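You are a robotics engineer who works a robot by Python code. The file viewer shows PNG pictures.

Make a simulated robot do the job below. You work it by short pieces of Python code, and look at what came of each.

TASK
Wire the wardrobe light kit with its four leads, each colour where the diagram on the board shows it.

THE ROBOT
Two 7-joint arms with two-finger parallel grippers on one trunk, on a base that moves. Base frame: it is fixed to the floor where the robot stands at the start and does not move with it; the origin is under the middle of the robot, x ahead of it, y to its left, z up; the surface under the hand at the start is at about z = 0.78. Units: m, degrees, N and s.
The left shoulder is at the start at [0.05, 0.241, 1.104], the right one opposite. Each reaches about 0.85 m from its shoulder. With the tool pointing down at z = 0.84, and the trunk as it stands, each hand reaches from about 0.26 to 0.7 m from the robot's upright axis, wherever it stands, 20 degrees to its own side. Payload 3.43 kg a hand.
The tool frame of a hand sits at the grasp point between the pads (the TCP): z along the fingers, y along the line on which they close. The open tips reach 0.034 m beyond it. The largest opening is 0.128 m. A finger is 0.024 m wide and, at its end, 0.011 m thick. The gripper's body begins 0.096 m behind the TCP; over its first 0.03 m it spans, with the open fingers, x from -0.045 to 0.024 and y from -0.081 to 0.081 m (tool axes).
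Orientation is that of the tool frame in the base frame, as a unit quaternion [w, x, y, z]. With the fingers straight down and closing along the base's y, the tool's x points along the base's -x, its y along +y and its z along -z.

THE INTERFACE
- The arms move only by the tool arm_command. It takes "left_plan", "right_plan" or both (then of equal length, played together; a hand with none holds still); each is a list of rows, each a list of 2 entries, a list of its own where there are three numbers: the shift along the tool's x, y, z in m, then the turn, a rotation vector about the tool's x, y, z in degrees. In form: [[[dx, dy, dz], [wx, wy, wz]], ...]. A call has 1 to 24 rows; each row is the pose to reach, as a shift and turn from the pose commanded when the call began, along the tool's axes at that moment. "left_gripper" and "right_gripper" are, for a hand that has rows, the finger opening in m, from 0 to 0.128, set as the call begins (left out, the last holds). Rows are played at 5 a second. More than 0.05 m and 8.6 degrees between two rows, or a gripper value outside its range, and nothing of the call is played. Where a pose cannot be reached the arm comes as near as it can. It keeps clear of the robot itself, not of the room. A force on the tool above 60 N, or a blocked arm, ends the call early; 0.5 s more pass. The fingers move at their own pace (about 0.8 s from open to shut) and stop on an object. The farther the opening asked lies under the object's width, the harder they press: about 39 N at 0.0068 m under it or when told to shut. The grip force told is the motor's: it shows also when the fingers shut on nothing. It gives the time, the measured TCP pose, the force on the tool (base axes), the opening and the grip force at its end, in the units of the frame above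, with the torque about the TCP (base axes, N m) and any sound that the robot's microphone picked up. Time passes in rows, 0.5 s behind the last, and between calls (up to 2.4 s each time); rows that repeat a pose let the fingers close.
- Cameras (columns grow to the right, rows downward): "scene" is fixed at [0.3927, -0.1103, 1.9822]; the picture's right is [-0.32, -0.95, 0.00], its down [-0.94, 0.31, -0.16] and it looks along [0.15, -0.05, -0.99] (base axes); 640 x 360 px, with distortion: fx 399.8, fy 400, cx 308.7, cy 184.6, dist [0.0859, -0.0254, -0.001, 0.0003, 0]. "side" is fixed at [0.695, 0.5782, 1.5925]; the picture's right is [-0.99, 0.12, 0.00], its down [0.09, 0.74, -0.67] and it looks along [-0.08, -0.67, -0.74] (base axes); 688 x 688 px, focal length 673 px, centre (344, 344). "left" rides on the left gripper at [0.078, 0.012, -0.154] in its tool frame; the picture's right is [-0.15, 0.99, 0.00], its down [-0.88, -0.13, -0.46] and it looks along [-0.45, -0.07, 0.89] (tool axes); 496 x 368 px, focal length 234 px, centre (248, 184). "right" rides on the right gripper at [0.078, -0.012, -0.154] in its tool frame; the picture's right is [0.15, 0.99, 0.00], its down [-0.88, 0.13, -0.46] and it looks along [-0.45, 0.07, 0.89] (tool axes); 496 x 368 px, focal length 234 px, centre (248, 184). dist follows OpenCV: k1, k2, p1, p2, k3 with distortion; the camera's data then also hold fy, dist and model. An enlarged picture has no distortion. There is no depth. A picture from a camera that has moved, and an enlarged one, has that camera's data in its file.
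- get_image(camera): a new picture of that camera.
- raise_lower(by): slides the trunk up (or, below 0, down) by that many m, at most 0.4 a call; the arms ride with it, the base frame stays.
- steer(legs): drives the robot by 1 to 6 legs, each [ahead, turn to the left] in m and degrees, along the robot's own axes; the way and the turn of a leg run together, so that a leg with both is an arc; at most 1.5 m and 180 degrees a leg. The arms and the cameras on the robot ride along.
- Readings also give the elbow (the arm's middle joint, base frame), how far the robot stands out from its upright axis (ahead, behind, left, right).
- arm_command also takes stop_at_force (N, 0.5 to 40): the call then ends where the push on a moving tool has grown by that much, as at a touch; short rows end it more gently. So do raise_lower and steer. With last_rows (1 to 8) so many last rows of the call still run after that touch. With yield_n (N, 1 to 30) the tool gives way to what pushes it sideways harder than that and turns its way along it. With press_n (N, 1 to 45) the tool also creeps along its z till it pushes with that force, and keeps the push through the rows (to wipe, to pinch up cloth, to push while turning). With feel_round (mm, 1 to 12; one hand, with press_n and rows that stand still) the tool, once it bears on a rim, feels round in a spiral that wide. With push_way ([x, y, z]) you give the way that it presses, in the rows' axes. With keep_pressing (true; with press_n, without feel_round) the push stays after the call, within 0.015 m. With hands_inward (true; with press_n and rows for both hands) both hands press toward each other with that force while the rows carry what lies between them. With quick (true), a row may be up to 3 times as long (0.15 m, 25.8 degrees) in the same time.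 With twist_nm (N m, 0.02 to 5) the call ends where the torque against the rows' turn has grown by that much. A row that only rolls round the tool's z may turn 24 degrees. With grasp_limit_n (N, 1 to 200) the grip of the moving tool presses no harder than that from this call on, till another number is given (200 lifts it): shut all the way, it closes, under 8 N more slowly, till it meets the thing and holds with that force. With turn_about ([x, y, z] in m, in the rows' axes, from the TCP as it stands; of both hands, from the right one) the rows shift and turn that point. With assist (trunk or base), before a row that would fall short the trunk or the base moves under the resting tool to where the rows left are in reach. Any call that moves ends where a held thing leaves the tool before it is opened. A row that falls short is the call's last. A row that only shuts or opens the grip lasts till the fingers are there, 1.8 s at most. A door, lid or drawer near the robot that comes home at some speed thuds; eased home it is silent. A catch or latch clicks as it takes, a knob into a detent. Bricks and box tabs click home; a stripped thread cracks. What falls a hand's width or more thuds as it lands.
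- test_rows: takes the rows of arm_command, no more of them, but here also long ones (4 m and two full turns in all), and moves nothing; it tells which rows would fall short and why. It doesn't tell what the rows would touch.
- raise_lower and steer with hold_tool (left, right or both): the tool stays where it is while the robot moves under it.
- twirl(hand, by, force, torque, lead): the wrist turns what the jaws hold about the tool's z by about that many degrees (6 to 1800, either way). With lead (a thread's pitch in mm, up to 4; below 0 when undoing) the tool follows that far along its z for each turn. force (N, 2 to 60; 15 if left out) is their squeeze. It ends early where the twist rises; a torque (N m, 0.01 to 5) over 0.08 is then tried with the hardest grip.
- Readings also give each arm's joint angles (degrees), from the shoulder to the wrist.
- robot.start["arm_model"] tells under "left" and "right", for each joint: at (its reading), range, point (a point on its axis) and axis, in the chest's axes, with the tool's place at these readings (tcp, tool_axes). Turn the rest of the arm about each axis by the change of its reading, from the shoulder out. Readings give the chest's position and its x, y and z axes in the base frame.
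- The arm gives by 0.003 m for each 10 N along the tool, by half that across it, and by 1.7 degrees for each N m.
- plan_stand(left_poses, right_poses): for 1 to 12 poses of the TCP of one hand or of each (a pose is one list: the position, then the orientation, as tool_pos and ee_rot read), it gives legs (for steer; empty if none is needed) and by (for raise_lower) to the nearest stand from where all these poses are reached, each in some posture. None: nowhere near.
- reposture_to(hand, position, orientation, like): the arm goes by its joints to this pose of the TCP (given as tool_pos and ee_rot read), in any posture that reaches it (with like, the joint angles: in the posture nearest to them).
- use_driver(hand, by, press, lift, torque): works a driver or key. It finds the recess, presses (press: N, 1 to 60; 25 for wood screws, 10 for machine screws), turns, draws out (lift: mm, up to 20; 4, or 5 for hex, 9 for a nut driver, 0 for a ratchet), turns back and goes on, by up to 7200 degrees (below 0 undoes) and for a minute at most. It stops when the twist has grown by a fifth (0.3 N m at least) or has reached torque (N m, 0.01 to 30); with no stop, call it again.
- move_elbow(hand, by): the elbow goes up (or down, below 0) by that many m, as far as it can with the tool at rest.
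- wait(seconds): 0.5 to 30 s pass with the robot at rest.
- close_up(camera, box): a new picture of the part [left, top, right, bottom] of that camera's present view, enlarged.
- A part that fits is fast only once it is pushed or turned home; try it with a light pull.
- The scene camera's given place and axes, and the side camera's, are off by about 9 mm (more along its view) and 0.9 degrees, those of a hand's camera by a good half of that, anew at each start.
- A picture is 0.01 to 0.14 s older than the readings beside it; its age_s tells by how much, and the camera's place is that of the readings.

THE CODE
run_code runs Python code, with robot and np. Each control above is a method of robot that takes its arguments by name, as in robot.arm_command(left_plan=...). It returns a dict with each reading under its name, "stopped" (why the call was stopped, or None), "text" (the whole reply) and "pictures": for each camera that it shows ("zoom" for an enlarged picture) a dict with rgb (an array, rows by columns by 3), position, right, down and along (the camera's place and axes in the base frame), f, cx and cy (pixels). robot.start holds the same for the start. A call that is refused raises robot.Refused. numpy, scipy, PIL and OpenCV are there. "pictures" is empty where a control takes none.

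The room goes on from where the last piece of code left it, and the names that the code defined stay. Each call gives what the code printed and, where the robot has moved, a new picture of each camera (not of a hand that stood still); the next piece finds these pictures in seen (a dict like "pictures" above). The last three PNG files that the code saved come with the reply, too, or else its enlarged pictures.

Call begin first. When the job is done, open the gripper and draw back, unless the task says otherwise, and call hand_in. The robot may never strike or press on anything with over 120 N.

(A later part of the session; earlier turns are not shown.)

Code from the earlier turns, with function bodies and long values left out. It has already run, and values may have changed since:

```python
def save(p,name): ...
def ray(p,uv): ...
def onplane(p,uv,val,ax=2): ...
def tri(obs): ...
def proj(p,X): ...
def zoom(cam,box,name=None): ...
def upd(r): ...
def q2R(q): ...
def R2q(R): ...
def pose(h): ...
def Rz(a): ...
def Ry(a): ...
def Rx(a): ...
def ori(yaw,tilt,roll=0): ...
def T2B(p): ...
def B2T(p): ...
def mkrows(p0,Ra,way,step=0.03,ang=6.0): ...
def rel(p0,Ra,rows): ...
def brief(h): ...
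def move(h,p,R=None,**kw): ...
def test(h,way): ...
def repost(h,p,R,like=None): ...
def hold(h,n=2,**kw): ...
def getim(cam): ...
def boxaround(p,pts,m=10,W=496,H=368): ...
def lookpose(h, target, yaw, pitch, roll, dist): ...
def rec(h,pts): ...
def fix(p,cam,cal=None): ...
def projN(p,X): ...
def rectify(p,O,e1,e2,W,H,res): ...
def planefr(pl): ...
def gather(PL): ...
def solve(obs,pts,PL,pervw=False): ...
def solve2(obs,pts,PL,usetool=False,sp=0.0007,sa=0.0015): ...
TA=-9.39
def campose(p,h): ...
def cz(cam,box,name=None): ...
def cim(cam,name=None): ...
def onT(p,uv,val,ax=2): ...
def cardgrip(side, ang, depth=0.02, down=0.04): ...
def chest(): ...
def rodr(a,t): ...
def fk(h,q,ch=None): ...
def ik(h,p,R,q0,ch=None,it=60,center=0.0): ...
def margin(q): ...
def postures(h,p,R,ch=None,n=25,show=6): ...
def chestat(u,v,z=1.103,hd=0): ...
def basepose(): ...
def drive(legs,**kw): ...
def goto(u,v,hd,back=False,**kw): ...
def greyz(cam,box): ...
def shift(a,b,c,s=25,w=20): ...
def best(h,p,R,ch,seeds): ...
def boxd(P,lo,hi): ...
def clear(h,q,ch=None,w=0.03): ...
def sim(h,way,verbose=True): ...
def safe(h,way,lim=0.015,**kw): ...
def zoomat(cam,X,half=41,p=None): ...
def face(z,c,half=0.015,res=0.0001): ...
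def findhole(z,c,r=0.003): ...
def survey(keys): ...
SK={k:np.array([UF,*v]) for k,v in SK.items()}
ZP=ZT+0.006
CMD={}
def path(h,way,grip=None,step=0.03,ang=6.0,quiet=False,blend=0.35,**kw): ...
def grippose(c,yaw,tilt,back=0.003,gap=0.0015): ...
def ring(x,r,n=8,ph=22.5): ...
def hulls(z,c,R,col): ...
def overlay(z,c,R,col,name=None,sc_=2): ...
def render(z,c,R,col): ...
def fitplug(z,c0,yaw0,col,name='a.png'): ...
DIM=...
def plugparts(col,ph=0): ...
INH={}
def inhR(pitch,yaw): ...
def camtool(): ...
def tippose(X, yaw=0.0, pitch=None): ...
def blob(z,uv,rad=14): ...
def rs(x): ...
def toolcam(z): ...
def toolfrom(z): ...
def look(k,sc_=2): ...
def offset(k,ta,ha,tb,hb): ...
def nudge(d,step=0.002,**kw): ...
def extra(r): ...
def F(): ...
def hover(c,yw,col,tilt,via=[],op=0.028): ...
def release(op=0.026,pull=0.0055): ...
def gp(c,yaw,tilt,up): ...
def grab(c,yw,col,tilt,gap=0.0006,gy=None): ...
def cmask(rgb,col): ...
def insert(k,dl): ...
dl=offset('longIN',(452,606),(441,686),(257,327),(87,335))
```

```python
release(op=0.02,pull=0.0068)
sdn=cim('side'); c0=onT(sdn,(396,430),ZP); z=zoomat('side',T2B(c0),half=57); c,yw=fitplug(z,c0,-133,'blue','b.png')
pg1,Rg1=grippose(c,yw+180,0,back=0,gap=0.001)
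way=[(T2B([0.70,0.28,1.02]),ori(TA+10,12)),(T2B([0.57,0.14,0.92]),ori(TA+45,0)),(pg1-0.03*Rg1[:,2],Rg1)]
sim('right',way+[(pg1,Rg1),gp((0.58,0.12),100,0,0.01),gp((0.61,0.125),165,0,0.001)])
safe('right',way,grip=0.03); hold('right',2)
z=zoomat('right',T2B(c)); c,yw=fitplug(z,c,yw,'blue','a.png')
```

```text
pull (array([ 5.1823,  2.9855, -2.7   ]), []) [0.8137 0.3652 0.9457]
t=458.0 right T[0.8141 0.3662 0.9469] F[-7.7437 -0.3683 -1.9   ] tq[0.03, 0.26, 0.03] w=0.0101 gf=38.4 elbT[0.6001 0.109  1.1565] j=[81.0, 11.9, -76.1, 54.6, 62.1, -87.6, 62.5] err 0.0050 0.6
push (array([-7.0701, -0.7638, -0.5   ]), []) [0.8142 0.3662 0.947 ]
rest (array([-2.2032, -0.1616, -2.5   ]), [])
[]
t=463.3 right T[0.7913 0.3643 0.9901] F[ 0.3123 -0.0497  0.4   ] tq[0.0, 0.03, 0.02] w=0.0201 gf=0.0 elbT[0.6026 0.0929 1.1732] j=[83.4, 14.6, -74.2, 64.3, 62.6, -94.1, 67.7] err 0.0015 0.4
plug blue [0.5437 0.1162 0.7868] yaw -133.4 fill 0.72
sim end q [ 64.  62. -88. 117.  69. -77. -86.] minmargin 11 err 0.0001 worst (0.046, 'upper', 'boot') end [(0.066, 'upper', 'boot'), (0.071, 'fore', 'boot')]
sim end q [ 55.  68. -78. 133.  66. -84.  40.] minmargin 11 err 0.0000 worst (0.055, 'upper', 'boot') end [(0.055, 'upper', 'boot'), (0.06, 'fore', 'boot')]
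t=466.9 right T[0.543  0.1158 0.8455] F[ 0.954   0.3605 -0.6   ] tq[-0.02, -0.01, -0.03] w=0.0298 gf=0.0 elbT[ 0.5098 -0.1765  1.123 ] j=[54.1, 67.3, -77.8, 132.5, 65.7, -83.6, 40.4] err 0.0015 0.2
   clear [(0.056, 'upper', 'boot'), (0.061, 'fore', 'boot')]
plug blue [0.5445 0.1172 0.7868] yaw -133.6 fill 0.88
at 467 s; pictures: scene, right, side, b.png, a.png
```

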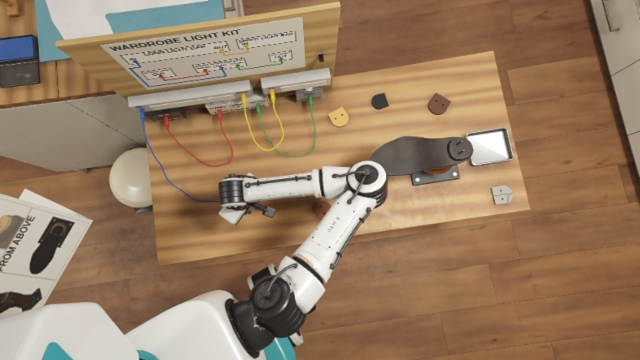

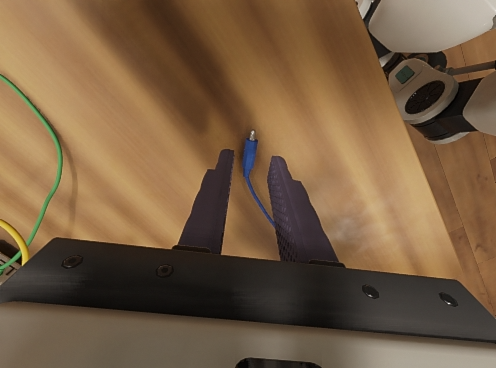

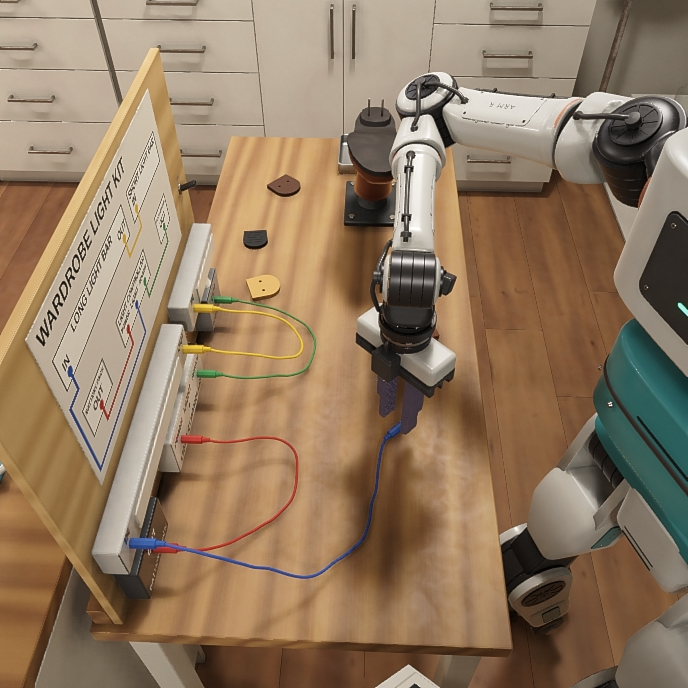

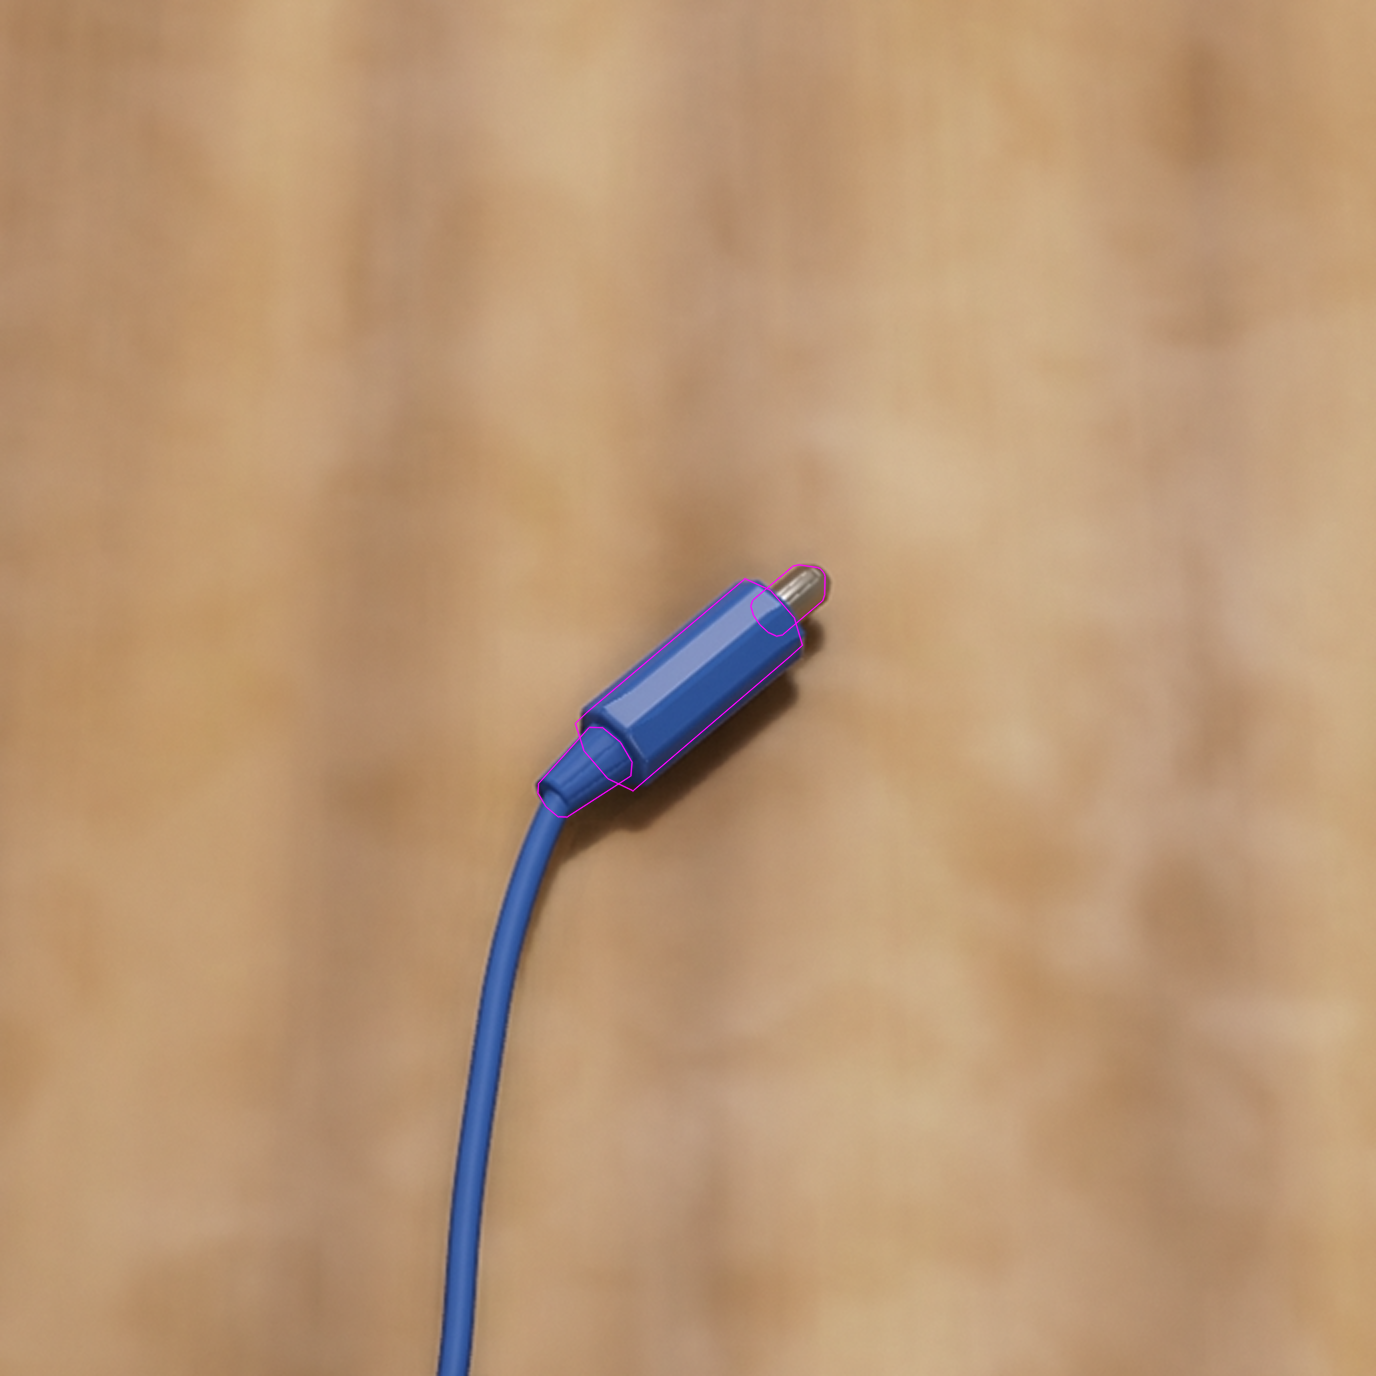

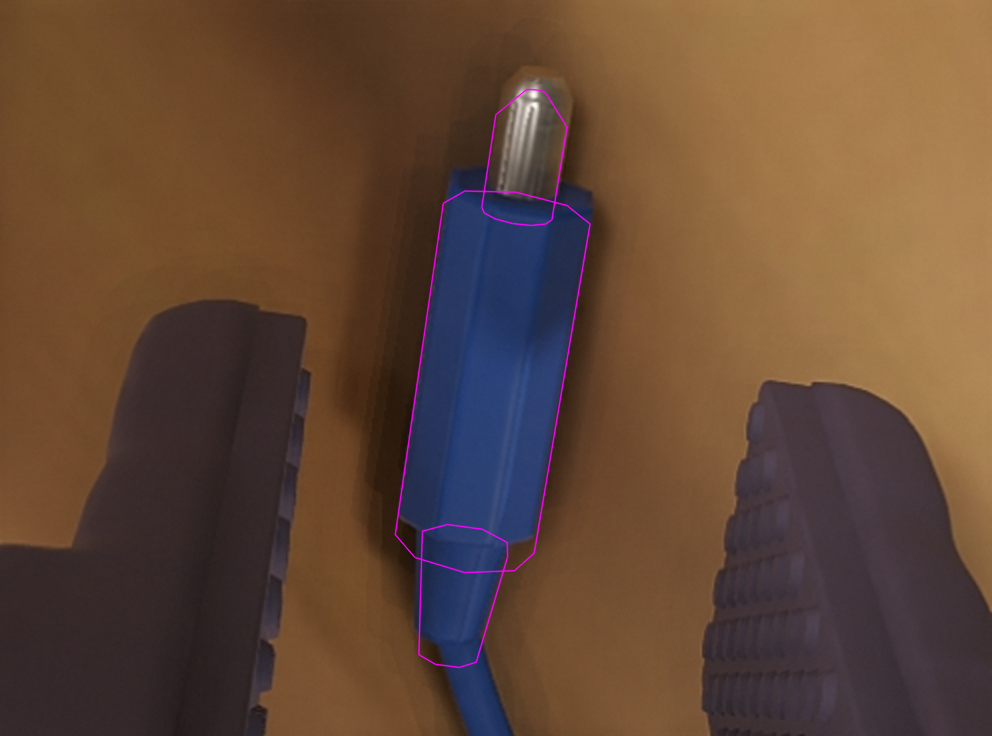

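```python
pg1,Rg1=grippose(c,yw+180,0,back=0.001,gap=0.001)
move('right',pg1-0.008*Rg1[:,2],Rg1,step=0.01,quiet=True)
move('right',pg1,Rg1,step=0.002,stop_at_force=4)
hold('right',5,right_gripper=0.0); print(brief('right'))
safe('right',[gp(c,yw+180,0,0.012),gp((0.585,0.115),90,0,0.012),gp((0.62,0.115),135,0,0.01)],step=0.015,ang=5)
move('right',*gp((0.62,0.115),135,0,0.0),step=0.003,stop_at_force=4)
hold('right',4,right_gripper=0.032)
safe('right',[gp((0.62,0.115),135,0,0.05),gp((0.61,0.13),40,10,0.07),gp((0.605,0.13),-40,20,0.06)])
```

```text
t=469.7 right T[0.5452 0.1154 0.8161] F[-0.2136  0.066  -0.4   ] tq[0.01, -0.01, 0.0] w=0.0298 gf=0.1 elbT[ 0.51   -0.1749  1.113 ] j=[50.8, 65.9, -79.8, 129.6, 61.2, -80.3, 40.1] err 0.0008 0.1
t=471.3 right T[0.5452 0.1154 0.816 ] F[-0.2292  0.773  -0.3   ] tq[0.0, 0.03, 0.03] w=0.0107 gf=39.3 elbT[ 0.51   -0.1749  1.113 ] j=[50.8, 65.9, -79.8, 129.5, 61.2, -80.3, 40.1]
sim end q [ 61.  64. -83. 116.  70. -78. -60.] minmargin 13 err 0.0000 worst (0.05, 'upper', 'boot') end [(0.065, 'upper', 'boot'), (0.07, 'fore', 'boot')]
t=475.7 right T[0.6204 0.1172 0.8265] F[-0.1966  0.5756 -0.7   ] tq[0.04, -0.02, 0.0] w=0.0107 gf=39.2 elbT[ 0.53   -0.1631  1.1299] j=[63.8, 63.9, -85.2, 116.0, 71.4, -78.3, -59.2] err 0.0015 0.4
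   clear [(0.067, 'upper', 'boot'), (0.072, 'fore', 'boot')]
t=476.9 right T[0.6185 0.1155 0.8164] F[-0.0823 -0.115  -0.5   ] tq[0.0, 0.04, -0.02] w=0.0107 gf=38.9 elbT[ 0.5331 -0.1611  1.1233] j=[62.6, 63.6, -85.7, 115.3, 70.3, -77.0, -59.9] err 0.0022 0.3
sim end q [  57.   52.  -75.  130.   53. -108.  134.] minmargin 7 err 0.0000 worst (0.055, 'upper', 'boot') end [(0.059, 'upper', 'boot'), (0.064, 'fore', 'boot')]
t=485.4 right T[0.5966 0.1362 0.8783] F[-0.5756 -0.1966  0.4   ] tq[0.01, -0.01, 0.03] w=0.0312 gf=0.0 elbT[ 0.5472 -0.1094  1.0894] j=[55.9, 51.3, -74.4, 129.5, 52.3, -108.4, 133.8] err 0.0013 0.2
   clear [(0.057, 'upper', 'boot'), (0.062, 'fore', 'boot')]
at 485 s; pictures: scene, right, side
```

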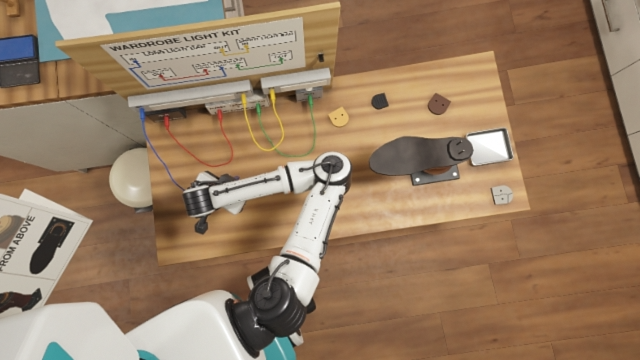

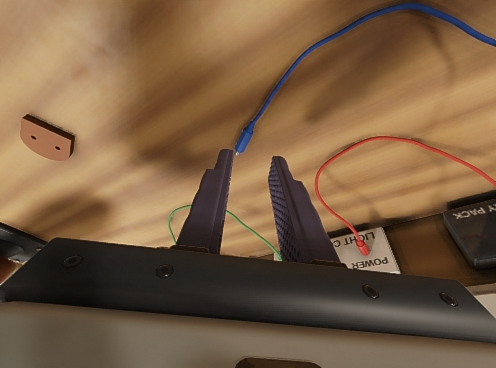

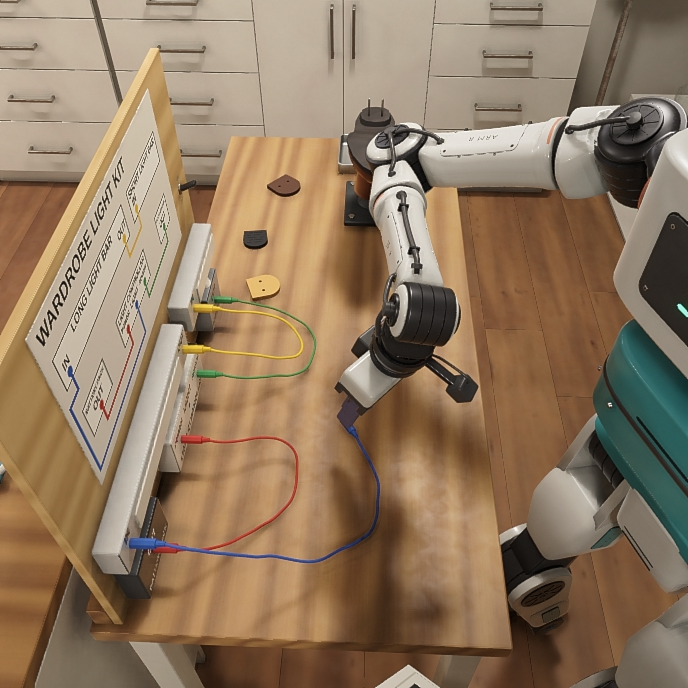

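```python
p=cim('right'); c0=onT(p,(246,137),ZP); z=zoomat('right',T2B(c0),p=p); c,yw=fitplug(z,c0,-60,'blue','b.png')
pg,R=grippose(c,yw,22); sim('right',[(pg-0.03*R[:,2],R),(pg,R)])
c,yw=hover(c,yw,'blue',22)
```

```text
plug blue [0.6151 0.1119 0.7868] yaw -55.0 fill 0.92
sim end q [  50.   48.  -77.  120.   46. -105.  144.] minmargin 5 err 0.0000 worst (0.05, 'upper', 'boot') end [(0.05, 'upper', 'boot'), (0.055, 'fore', 'boot')]
sim end q [  52.   47.  -75.  122.   50. -110.  146.] minmargin 5 err 0.0000 worst (0.058, 'upper', 'boot') end [(0.059, 'upper', 'boot'), (0.064, 'fore', 'boot')]
t=486.5 right T[0.5981 0.1335 0.8468] F[ 0.0979 -0.592   0.    ] tq[0.02, 0.0, 0.0] w=0.0277 gf=0.0 elbT[ 0.5479 -0.0963  1.0647] j=[53.4, 47.3, -76.3, 122.6, 50.3, -110.0, 146.6] err 0.0010 0.3
   clear [(0.061, 'upper', 'boot'), (0.066, 'fore', 'boot')]
plug blue [0.6153 0.1118 0.7868] yaw -55.3 fill 0.90
at 487 s; pictures: scene, right, side, b.png, a.png
```

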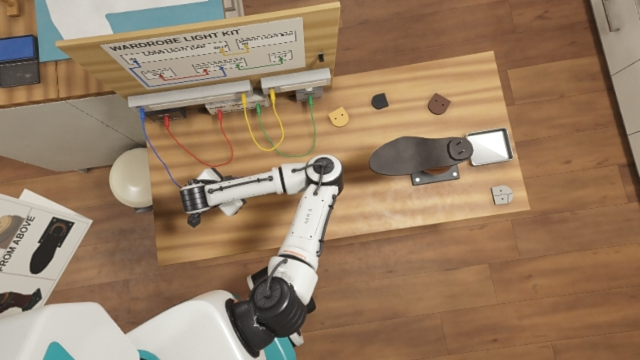

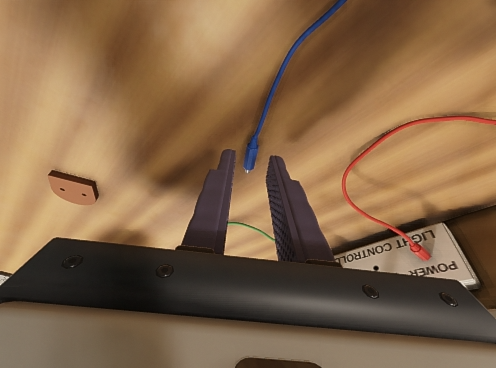

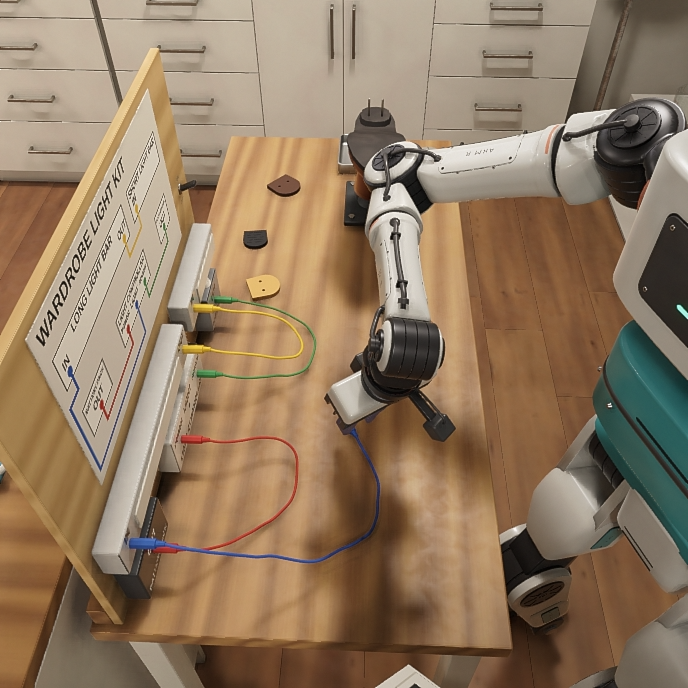

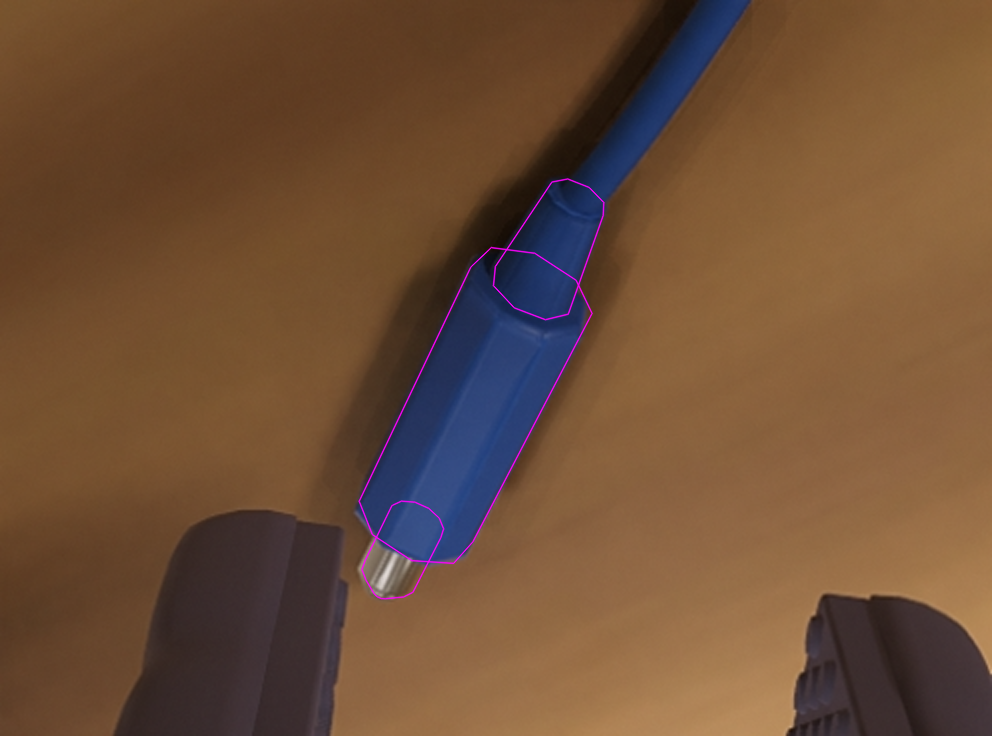

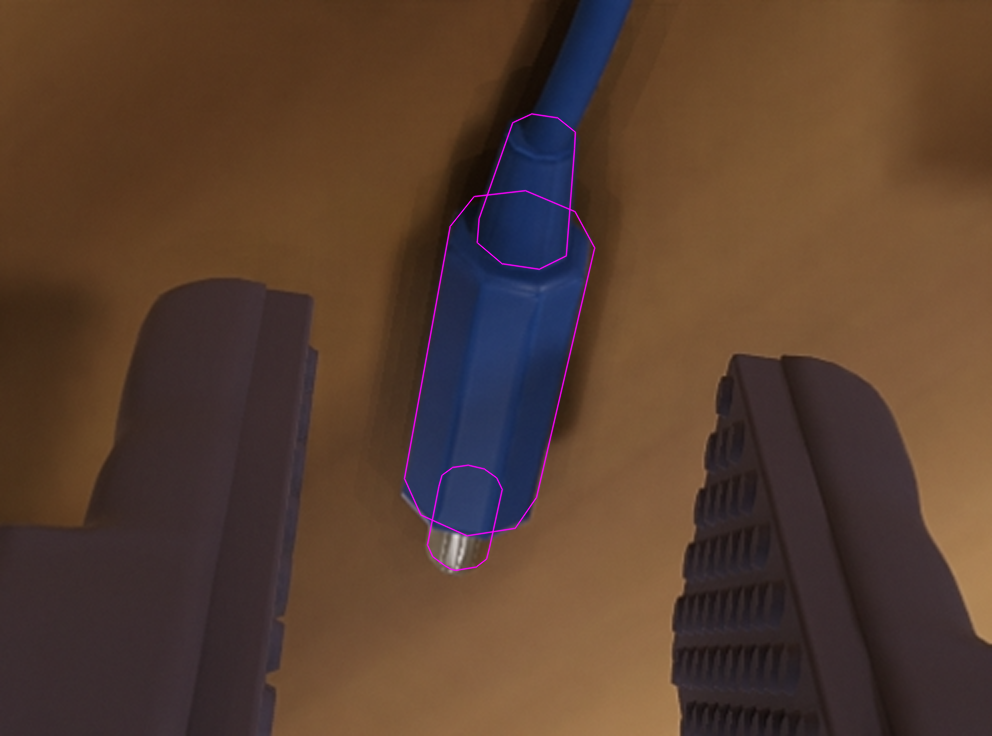

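```python
_gp=grippose
def grippose(c,yaw,tilt,back=0.003,gap=0.0015): return _gp(c,yaw,tilt,0.0015 if back==0.003 else back,gap)
pg,Rg_=grab(c,yw,'blue',22,gap=0.0004)
grippose=_gp
def tippose(X,yaw=0.,roll=0.):
    R=Rz(TA+yaw)@Rx(roll)@inhR(INH['pitch'],INH['yaw']).T
    D=DIM[INH['col']]; tl=INH['c']+inhR(INH['pitch'],INH['yaw'])[:,0]*(D[1]/2+D[3])
    return T2B(X)-R@tl,R
safe('right',[(pg+T2B([0.005,0.0,0.035]),Rg_),tippose([0.68,0.12,0.835],-12,-4),tippose([0.75,0.12,0.833],0,-8),tippose(SK['LIGHT']-[0.025,0,0],0,-8)],step=0.015,ang=4)
move('right',*tippose(SK['LIGHT']+[-0.006,0.0,0.0],0,-8),step=0.005); hold('right',2)
look('LIGHT')
```

```text
sim end q [  51.   49.  -78.  120.   47. -105.  145.] minmargin 8 err 0.0000 worst (0.051, 'upper', 'boot') end [(0.051, 'upper', 'boot'), (0.056, 'fore', 'boot')]
t=489.4 right T[0.6061 0.1229 0.8176] F[ 0.0497  0.3123 -0.3   ] tq[0.0, 0.0, -0.01] w=0.0277 gf=0.1 elbT[ 0.5433 -0.1035  1.0634] j=[50.8, 48.6, -77.7, 119.2, 46.7, -105.1, 144.6] err 0.0005 0.1
plug blue [0.6156 0.1121 0.7868] yaw -55.5 fill 0.82
in hand before closing [-0.0039  0.0011  0.0344]
t=491.7 right T[0.6059 0.1229 0.8176] F[-0.0008 -0.6083 -0.6   ] tq[-0.01, 0.02, -0.02] w=0.0104 gf=38.8 elbT[ 0.5394 -0.1053  1.0607] j=[50.6, 49.0, -77.5, 119.6, 46.6, -104.6, 144.6]
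sim end q [ 66.  54. -80. 101.  51. -82.  70.] minmargin 6 err 0.0000 worst (0.052, 'body', 'bars') end [(0.052, 'body', 'bars'), (0.078, 'upper', 'boot')]
t=497.0 right T[0.7764 0.121  0.8625] F[-1.0837  1.0371  0.    ] tq[0.01, 0.01, 0.01] w=0.0104 gf=38.8 elbT[ 0.5583 -0.1212  1.116 ] j=[65.0, 54.1, -79.1, 100.7, 50.4, -82.5, 69.6] err 0.0024 0.4
   clear [(0.051, 'body', 'bars'), (0.076, 'upper', 'boot')]
t=498.2 right T[0.794  0.1185 0.8602] F[ 1.0519 -0.2315 -0.2   ] tq[0.0, 0.04, 0.01] w=0.0104 gf=38.6 elbT[ 0.5605 -0.1104  1.1172] j=[65.4, 52.8, -78.6, 96.1, 51.0, -81.1, 66.6] err 0.0018 0.3
model tip - socket (mm) [-6.7 -1.3 -1. ] axis [ 1.     -0.0029  0.0023]
tip px a [448. 573.] b [314. 331.]
at 499 s; pictures: scene, right, side, c.png, a.png, b.png
```

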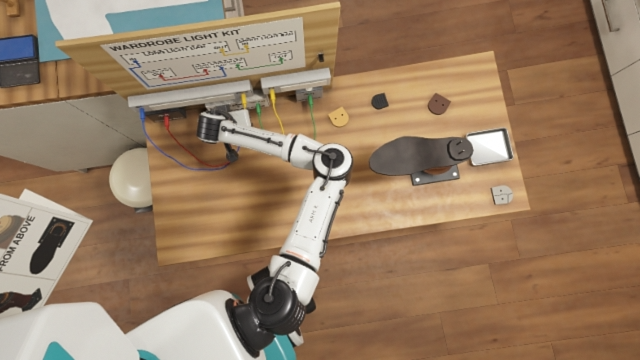

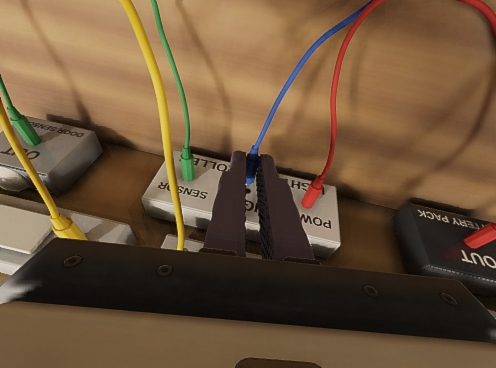

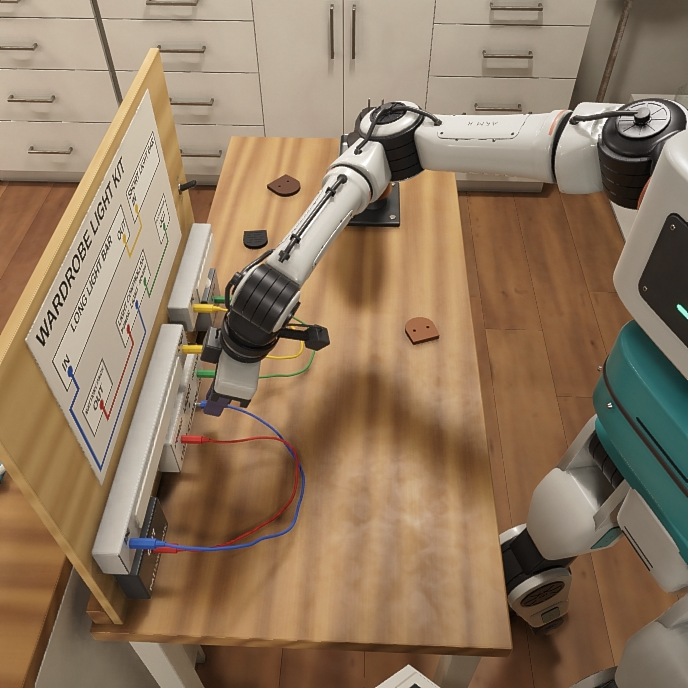

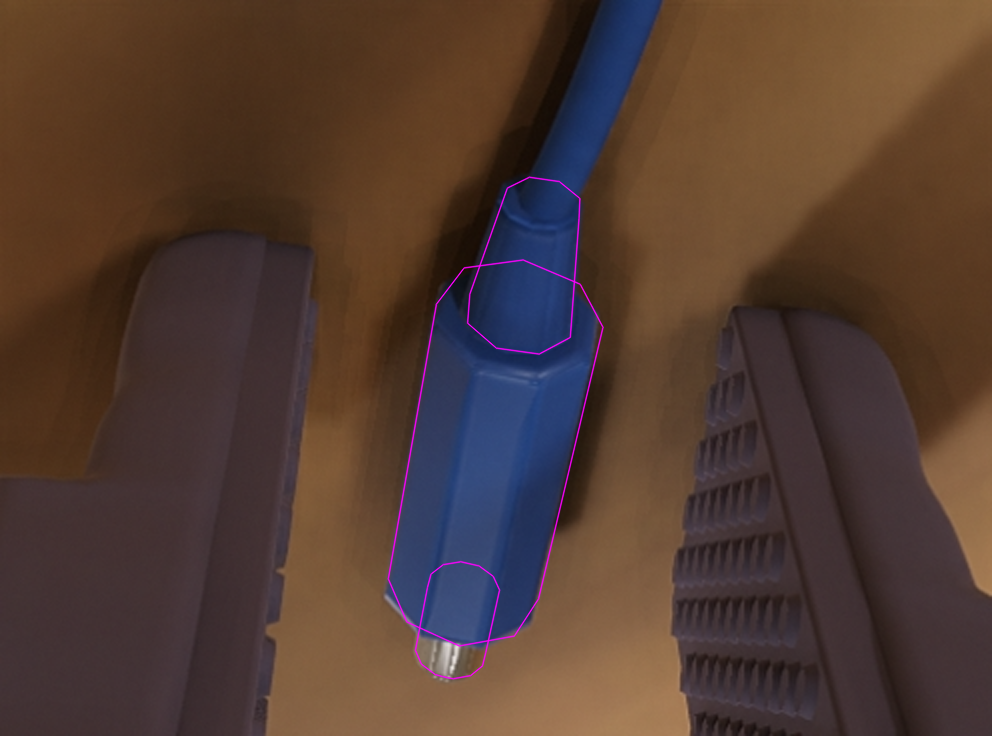

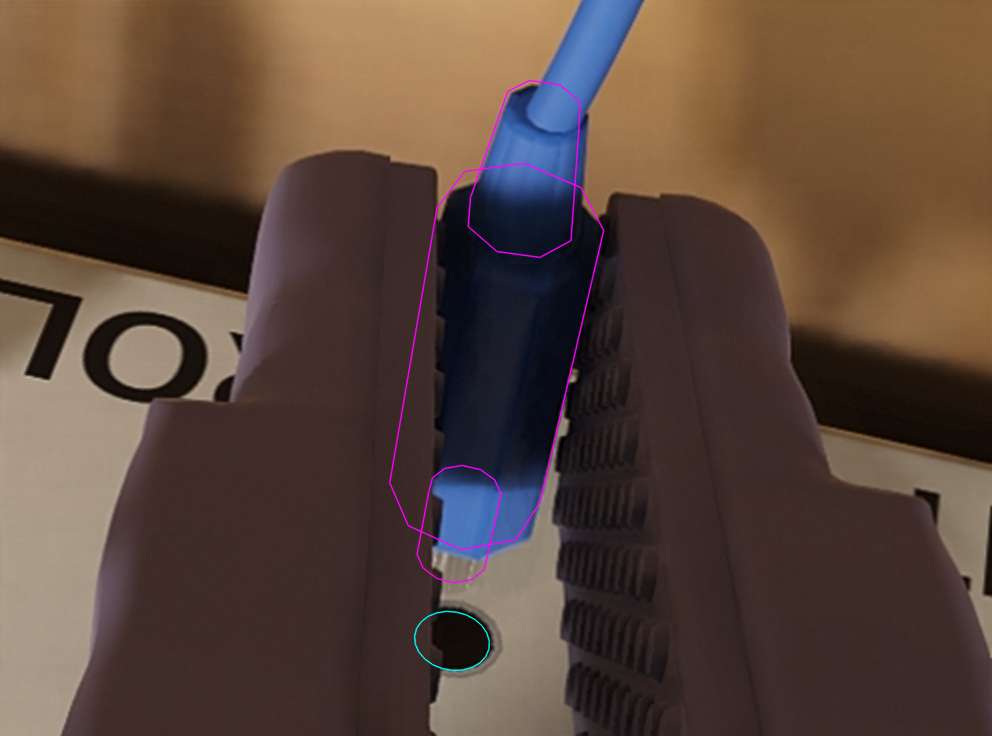

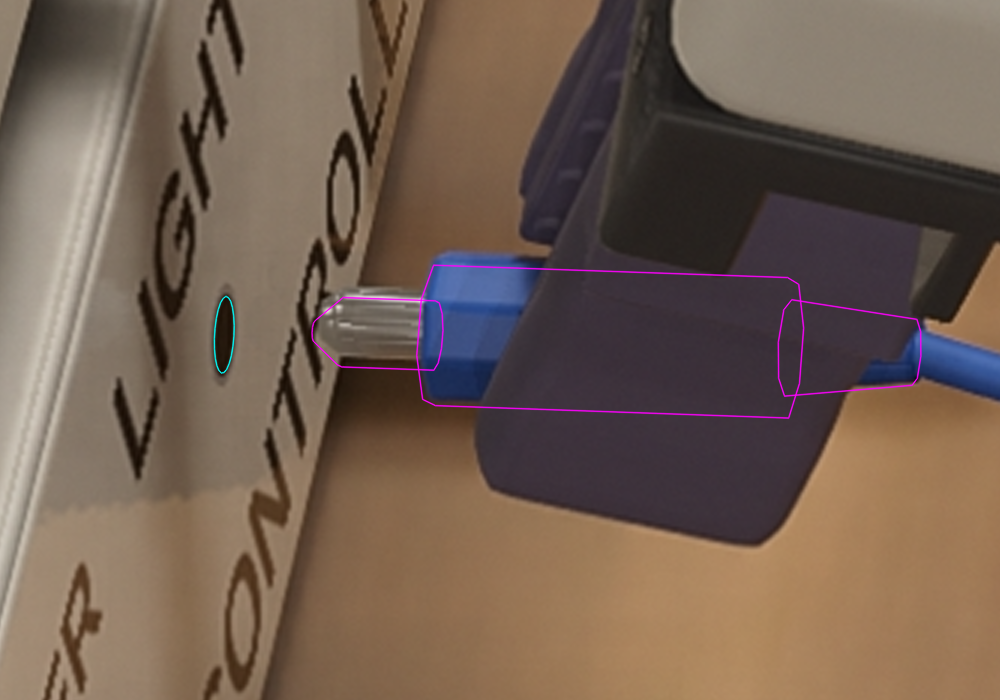

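```python
dl=offset('LIGHT',(449,578),(454,639),(313,323),(224,335))
print(insert('LIGHT',dl)); look('LIGHT')
```

```text
tip - hole (mm) [-6.78 -1.47 -0.27] res px [-1.5  1.2  0.9  1.7]
entry None [-4.8693 -2.427  -0.3   ] [] advance 0.007068590533822583
STOPPED None
t=505.2 right T[0.8069 0.1196 0.8608] F[-12.2851  -3.552    2.8   ] tq[-0.06, 0.29, -0.19] w=0.0104 gf=38.8 elbT[ 0.5669 -0.1023  1.1235] j=[67.7, 50.8, -80.3, 91.4, 53.0, -80.5, 64.1] err 0.0080 0.9
home None [] [-12.5803  -2.9926   2.8   ] [] advance 0.009155231674824016
True
model tip - socket (mm) [ 6.1  0.4 -0.7] axis [ 0.9999 -0.0051 -0.0136]
tip px a [448. 573.] b [310. 323.]
at 506 s; pictures: scene, right, side, a.png, b.png
```

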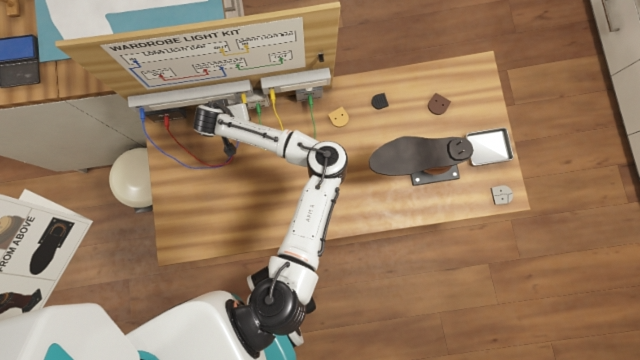

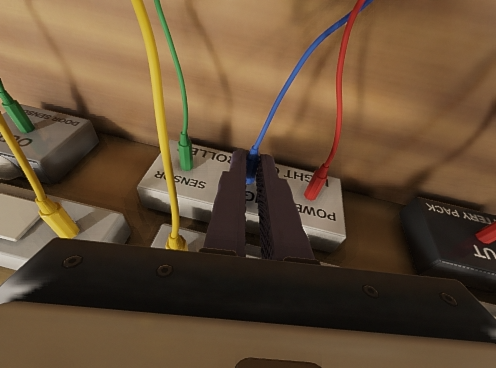

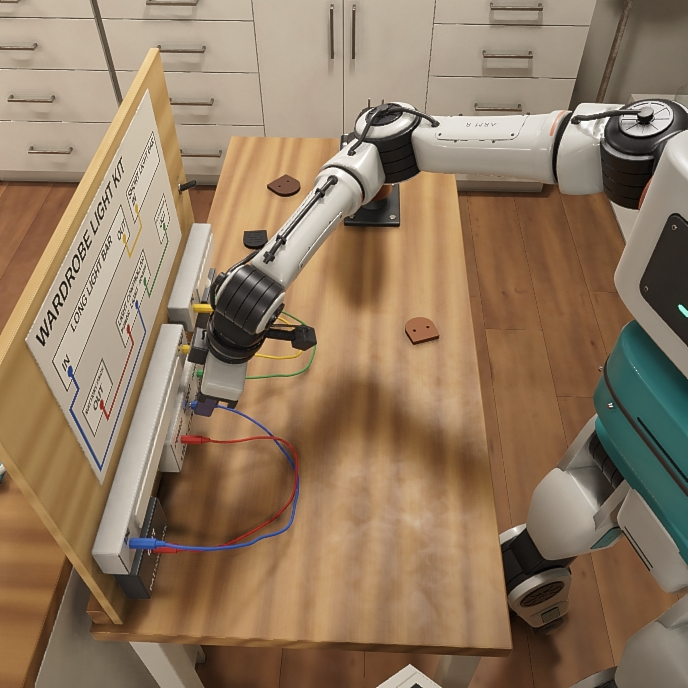

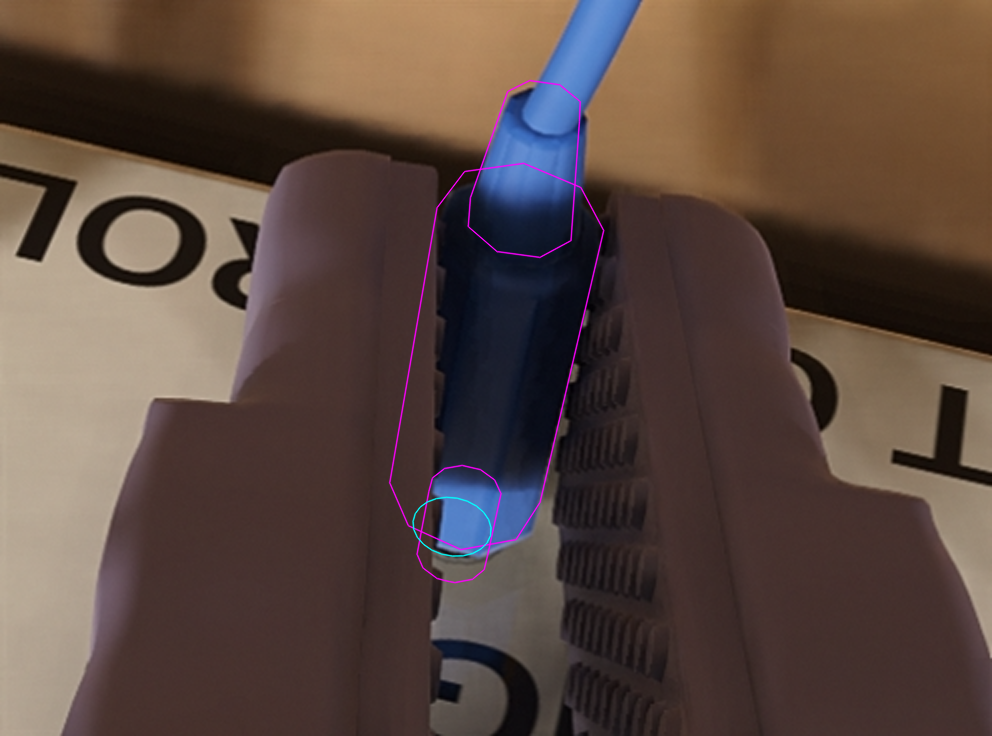

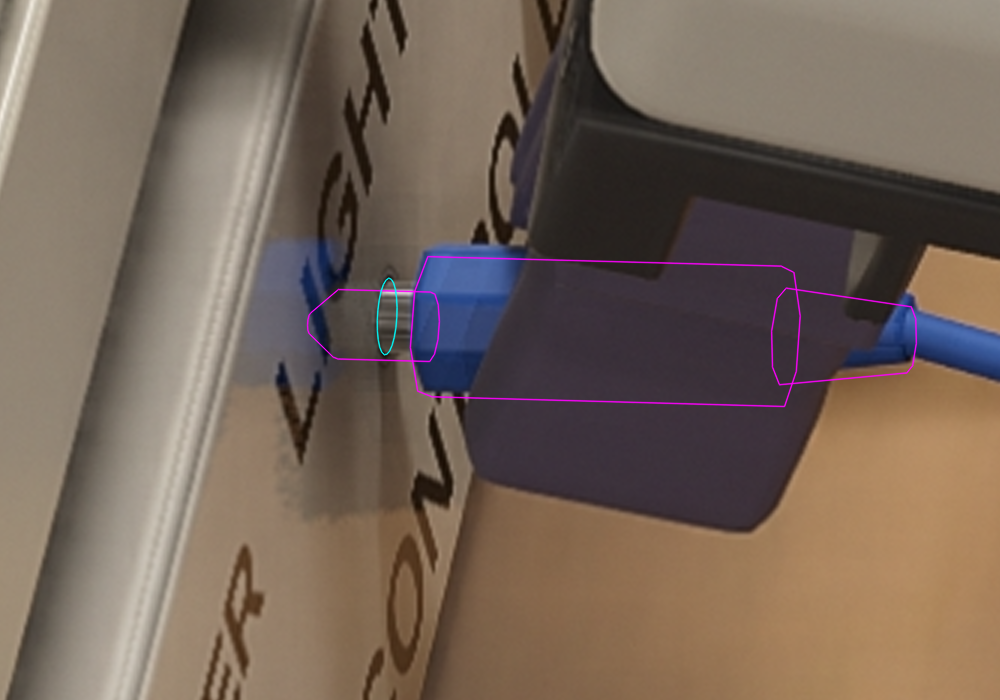

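```python
def raw(d,n=2,**kw):
    p,R=pose('right'); dl=R.T@T2B(d)
    r=upd(robot.arm_command(right_plan=[[(dl*(i+1)/n).tolist(),[0,0,0]] for i in range(n)],**kw)); return r
u0=B2T(pose('right')[0])[0]
r=raw([0,-0.001,0.0008]); print(extra(r),F(),B2T(pose('right')[0])[0]-u0)
heard='snap' in r['text']
if not heard:
    r=raw([0.003,0,0],n=4,stop_at_force=8); print(extra(r),F(),B2T(pose('right')[0])[0]-u0)
look('LIGHT')
```

```text
['heard: snap'] (array([-8.3535, -1.5841, -0.5   ]), []) 0.0031905206445449474
model tip - socket (mm) [ 8.6  0.9 -0.4] axis [ 0.9999  0.0001 -0.0118]
tip px a [448. 573.] b [314. 325.]
at 508 s; pictures: scene, side, a.png, b.png
```

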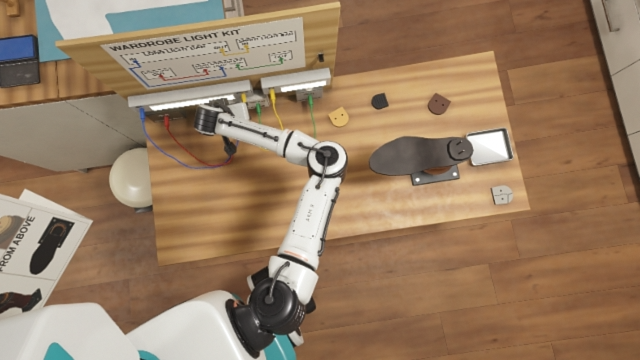

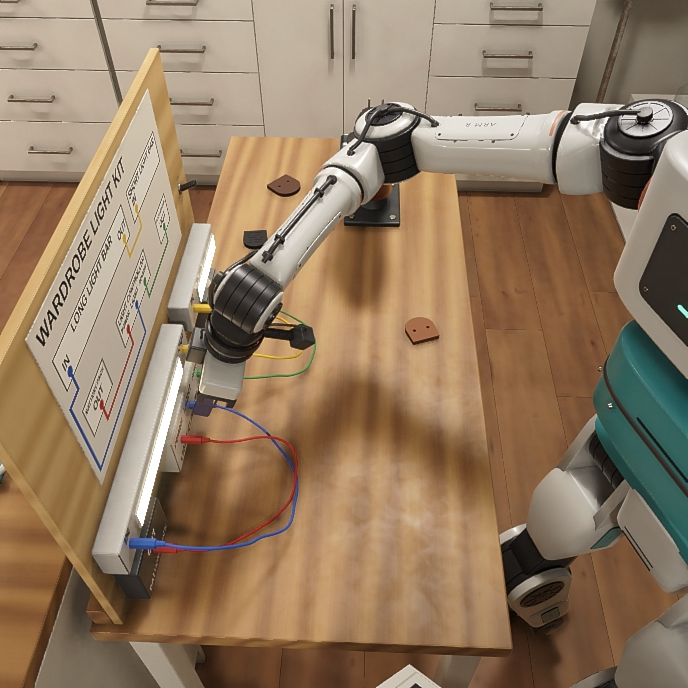

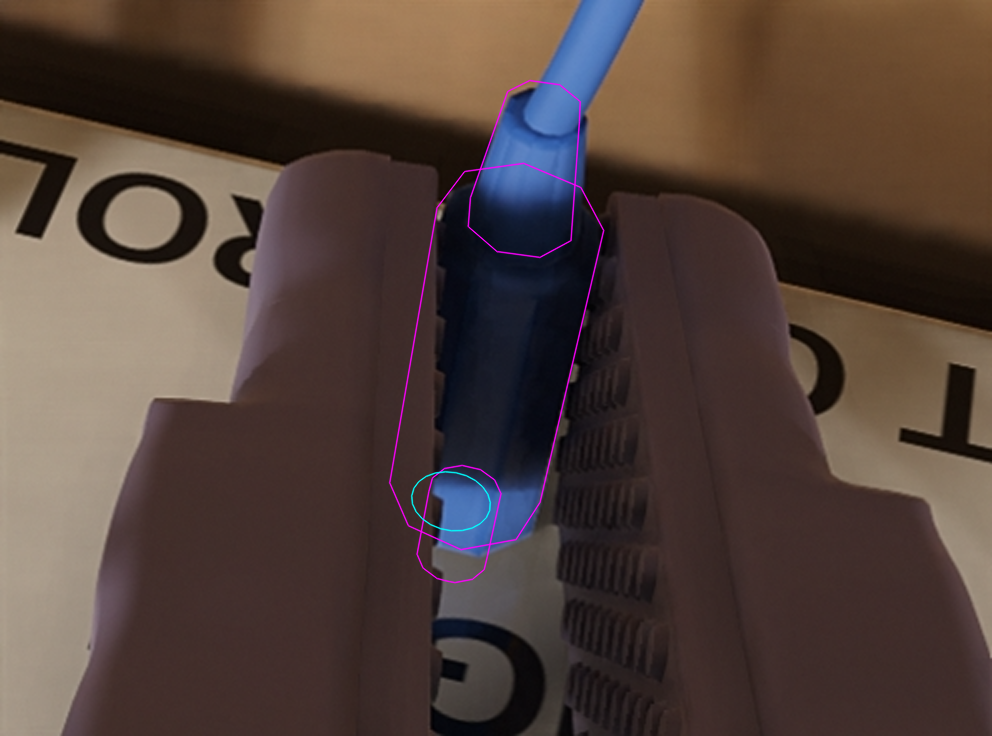

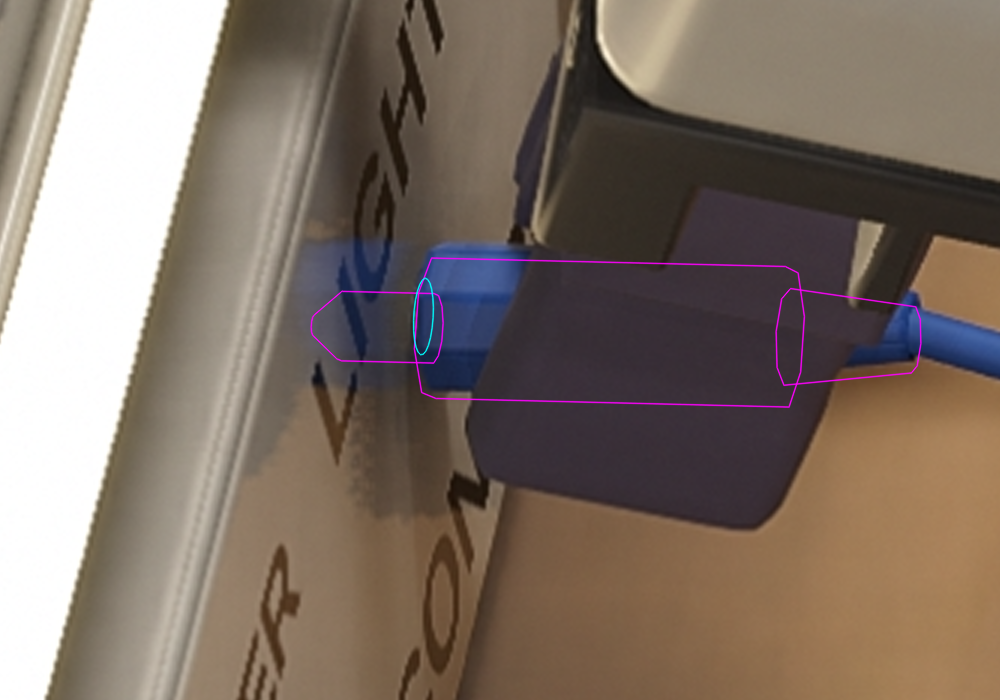

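```python
p,R=pose('right'); CMD['right']=(p+T2B([0.004,0,0]),R)
release(op=0.019,pull=0.0058)
p,R=CMD['right']
safe('right',[(p-0.08*R[:,2]+T2B([0,0.01,0]),R),(T2B([0.66,0.10,1.08]),ori(TA+5,15))],grip=0.019)
hold('right',2,right_gripper=0.128); hold('right',3)
save(cz('side',[110,260,400,600]),'a.png'); save(cz('scene',[120,60,350,190]),'b.png'); save(cz('right',[0,20,400,260]),'c.png')
```

```text
pull (array([ 2.2707,  1.5918, -3.2   ]), []) [0.8097 0.1201 0.8603]
t=510.9 right T[0.8099 0.1202 0.8606] F[-6.1488 -0.206  -1.2   ] tq[0.09, 0.19, -0.02] w=0.0104 gf=38.9 elbT[ 0.5644 -0.1029  1.1208] j=[67.5, 51.1, -80.0, 91.5, 52.8, -79.8, 63.7] err 0.0032 0.4
push (array([-7.6924,  1.1605, -0.3   ]), []) [0.81   0.1202 0.8607]
rest (array([-1.8062,  1.7285, -2.2   ]), [])
[]
t=516.5 right T[0.7829 0.1254 0.9039] F[-0.0987 -0.0163 -0.2   ] tq[-0.04, 0.02, 0.02] w=0.0182 gf=0.0 elbT[ 0.5618 -0.1151  1.1323] j=[69.9, 54.1, -77.7, 101.2, 54.6, -87.0, 67.2] err 0.0020 0.6
sim end q [  85.   68.  -61.  124.   87. -106.   69.] minmargin 9 err 0.0000 worst (0.086, 'body', 'board') end [(0.128, 'upper', 'boot'), (0.133, 'fore', 'boot')]
t=518.6 right T[0.6577 0.0992 1.0804] F[-0.6743 -0.2129  0.4   ] tq[0.02, 0.02, 0.04] w=0.0182 gf=0.0 elbT[ 0.5241 -0.1778  1.1948] j=[85.5, 68.8, -60.8, 124.4, 87.7, -106.4, 69.4] err 0.0024 0.6
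   clear [(0.125, 'upper', 'boot'), (0.13, 'fore', 'boot')]
at 521 s; pictures: scene, right, side, a.png, b.png, c.png
```

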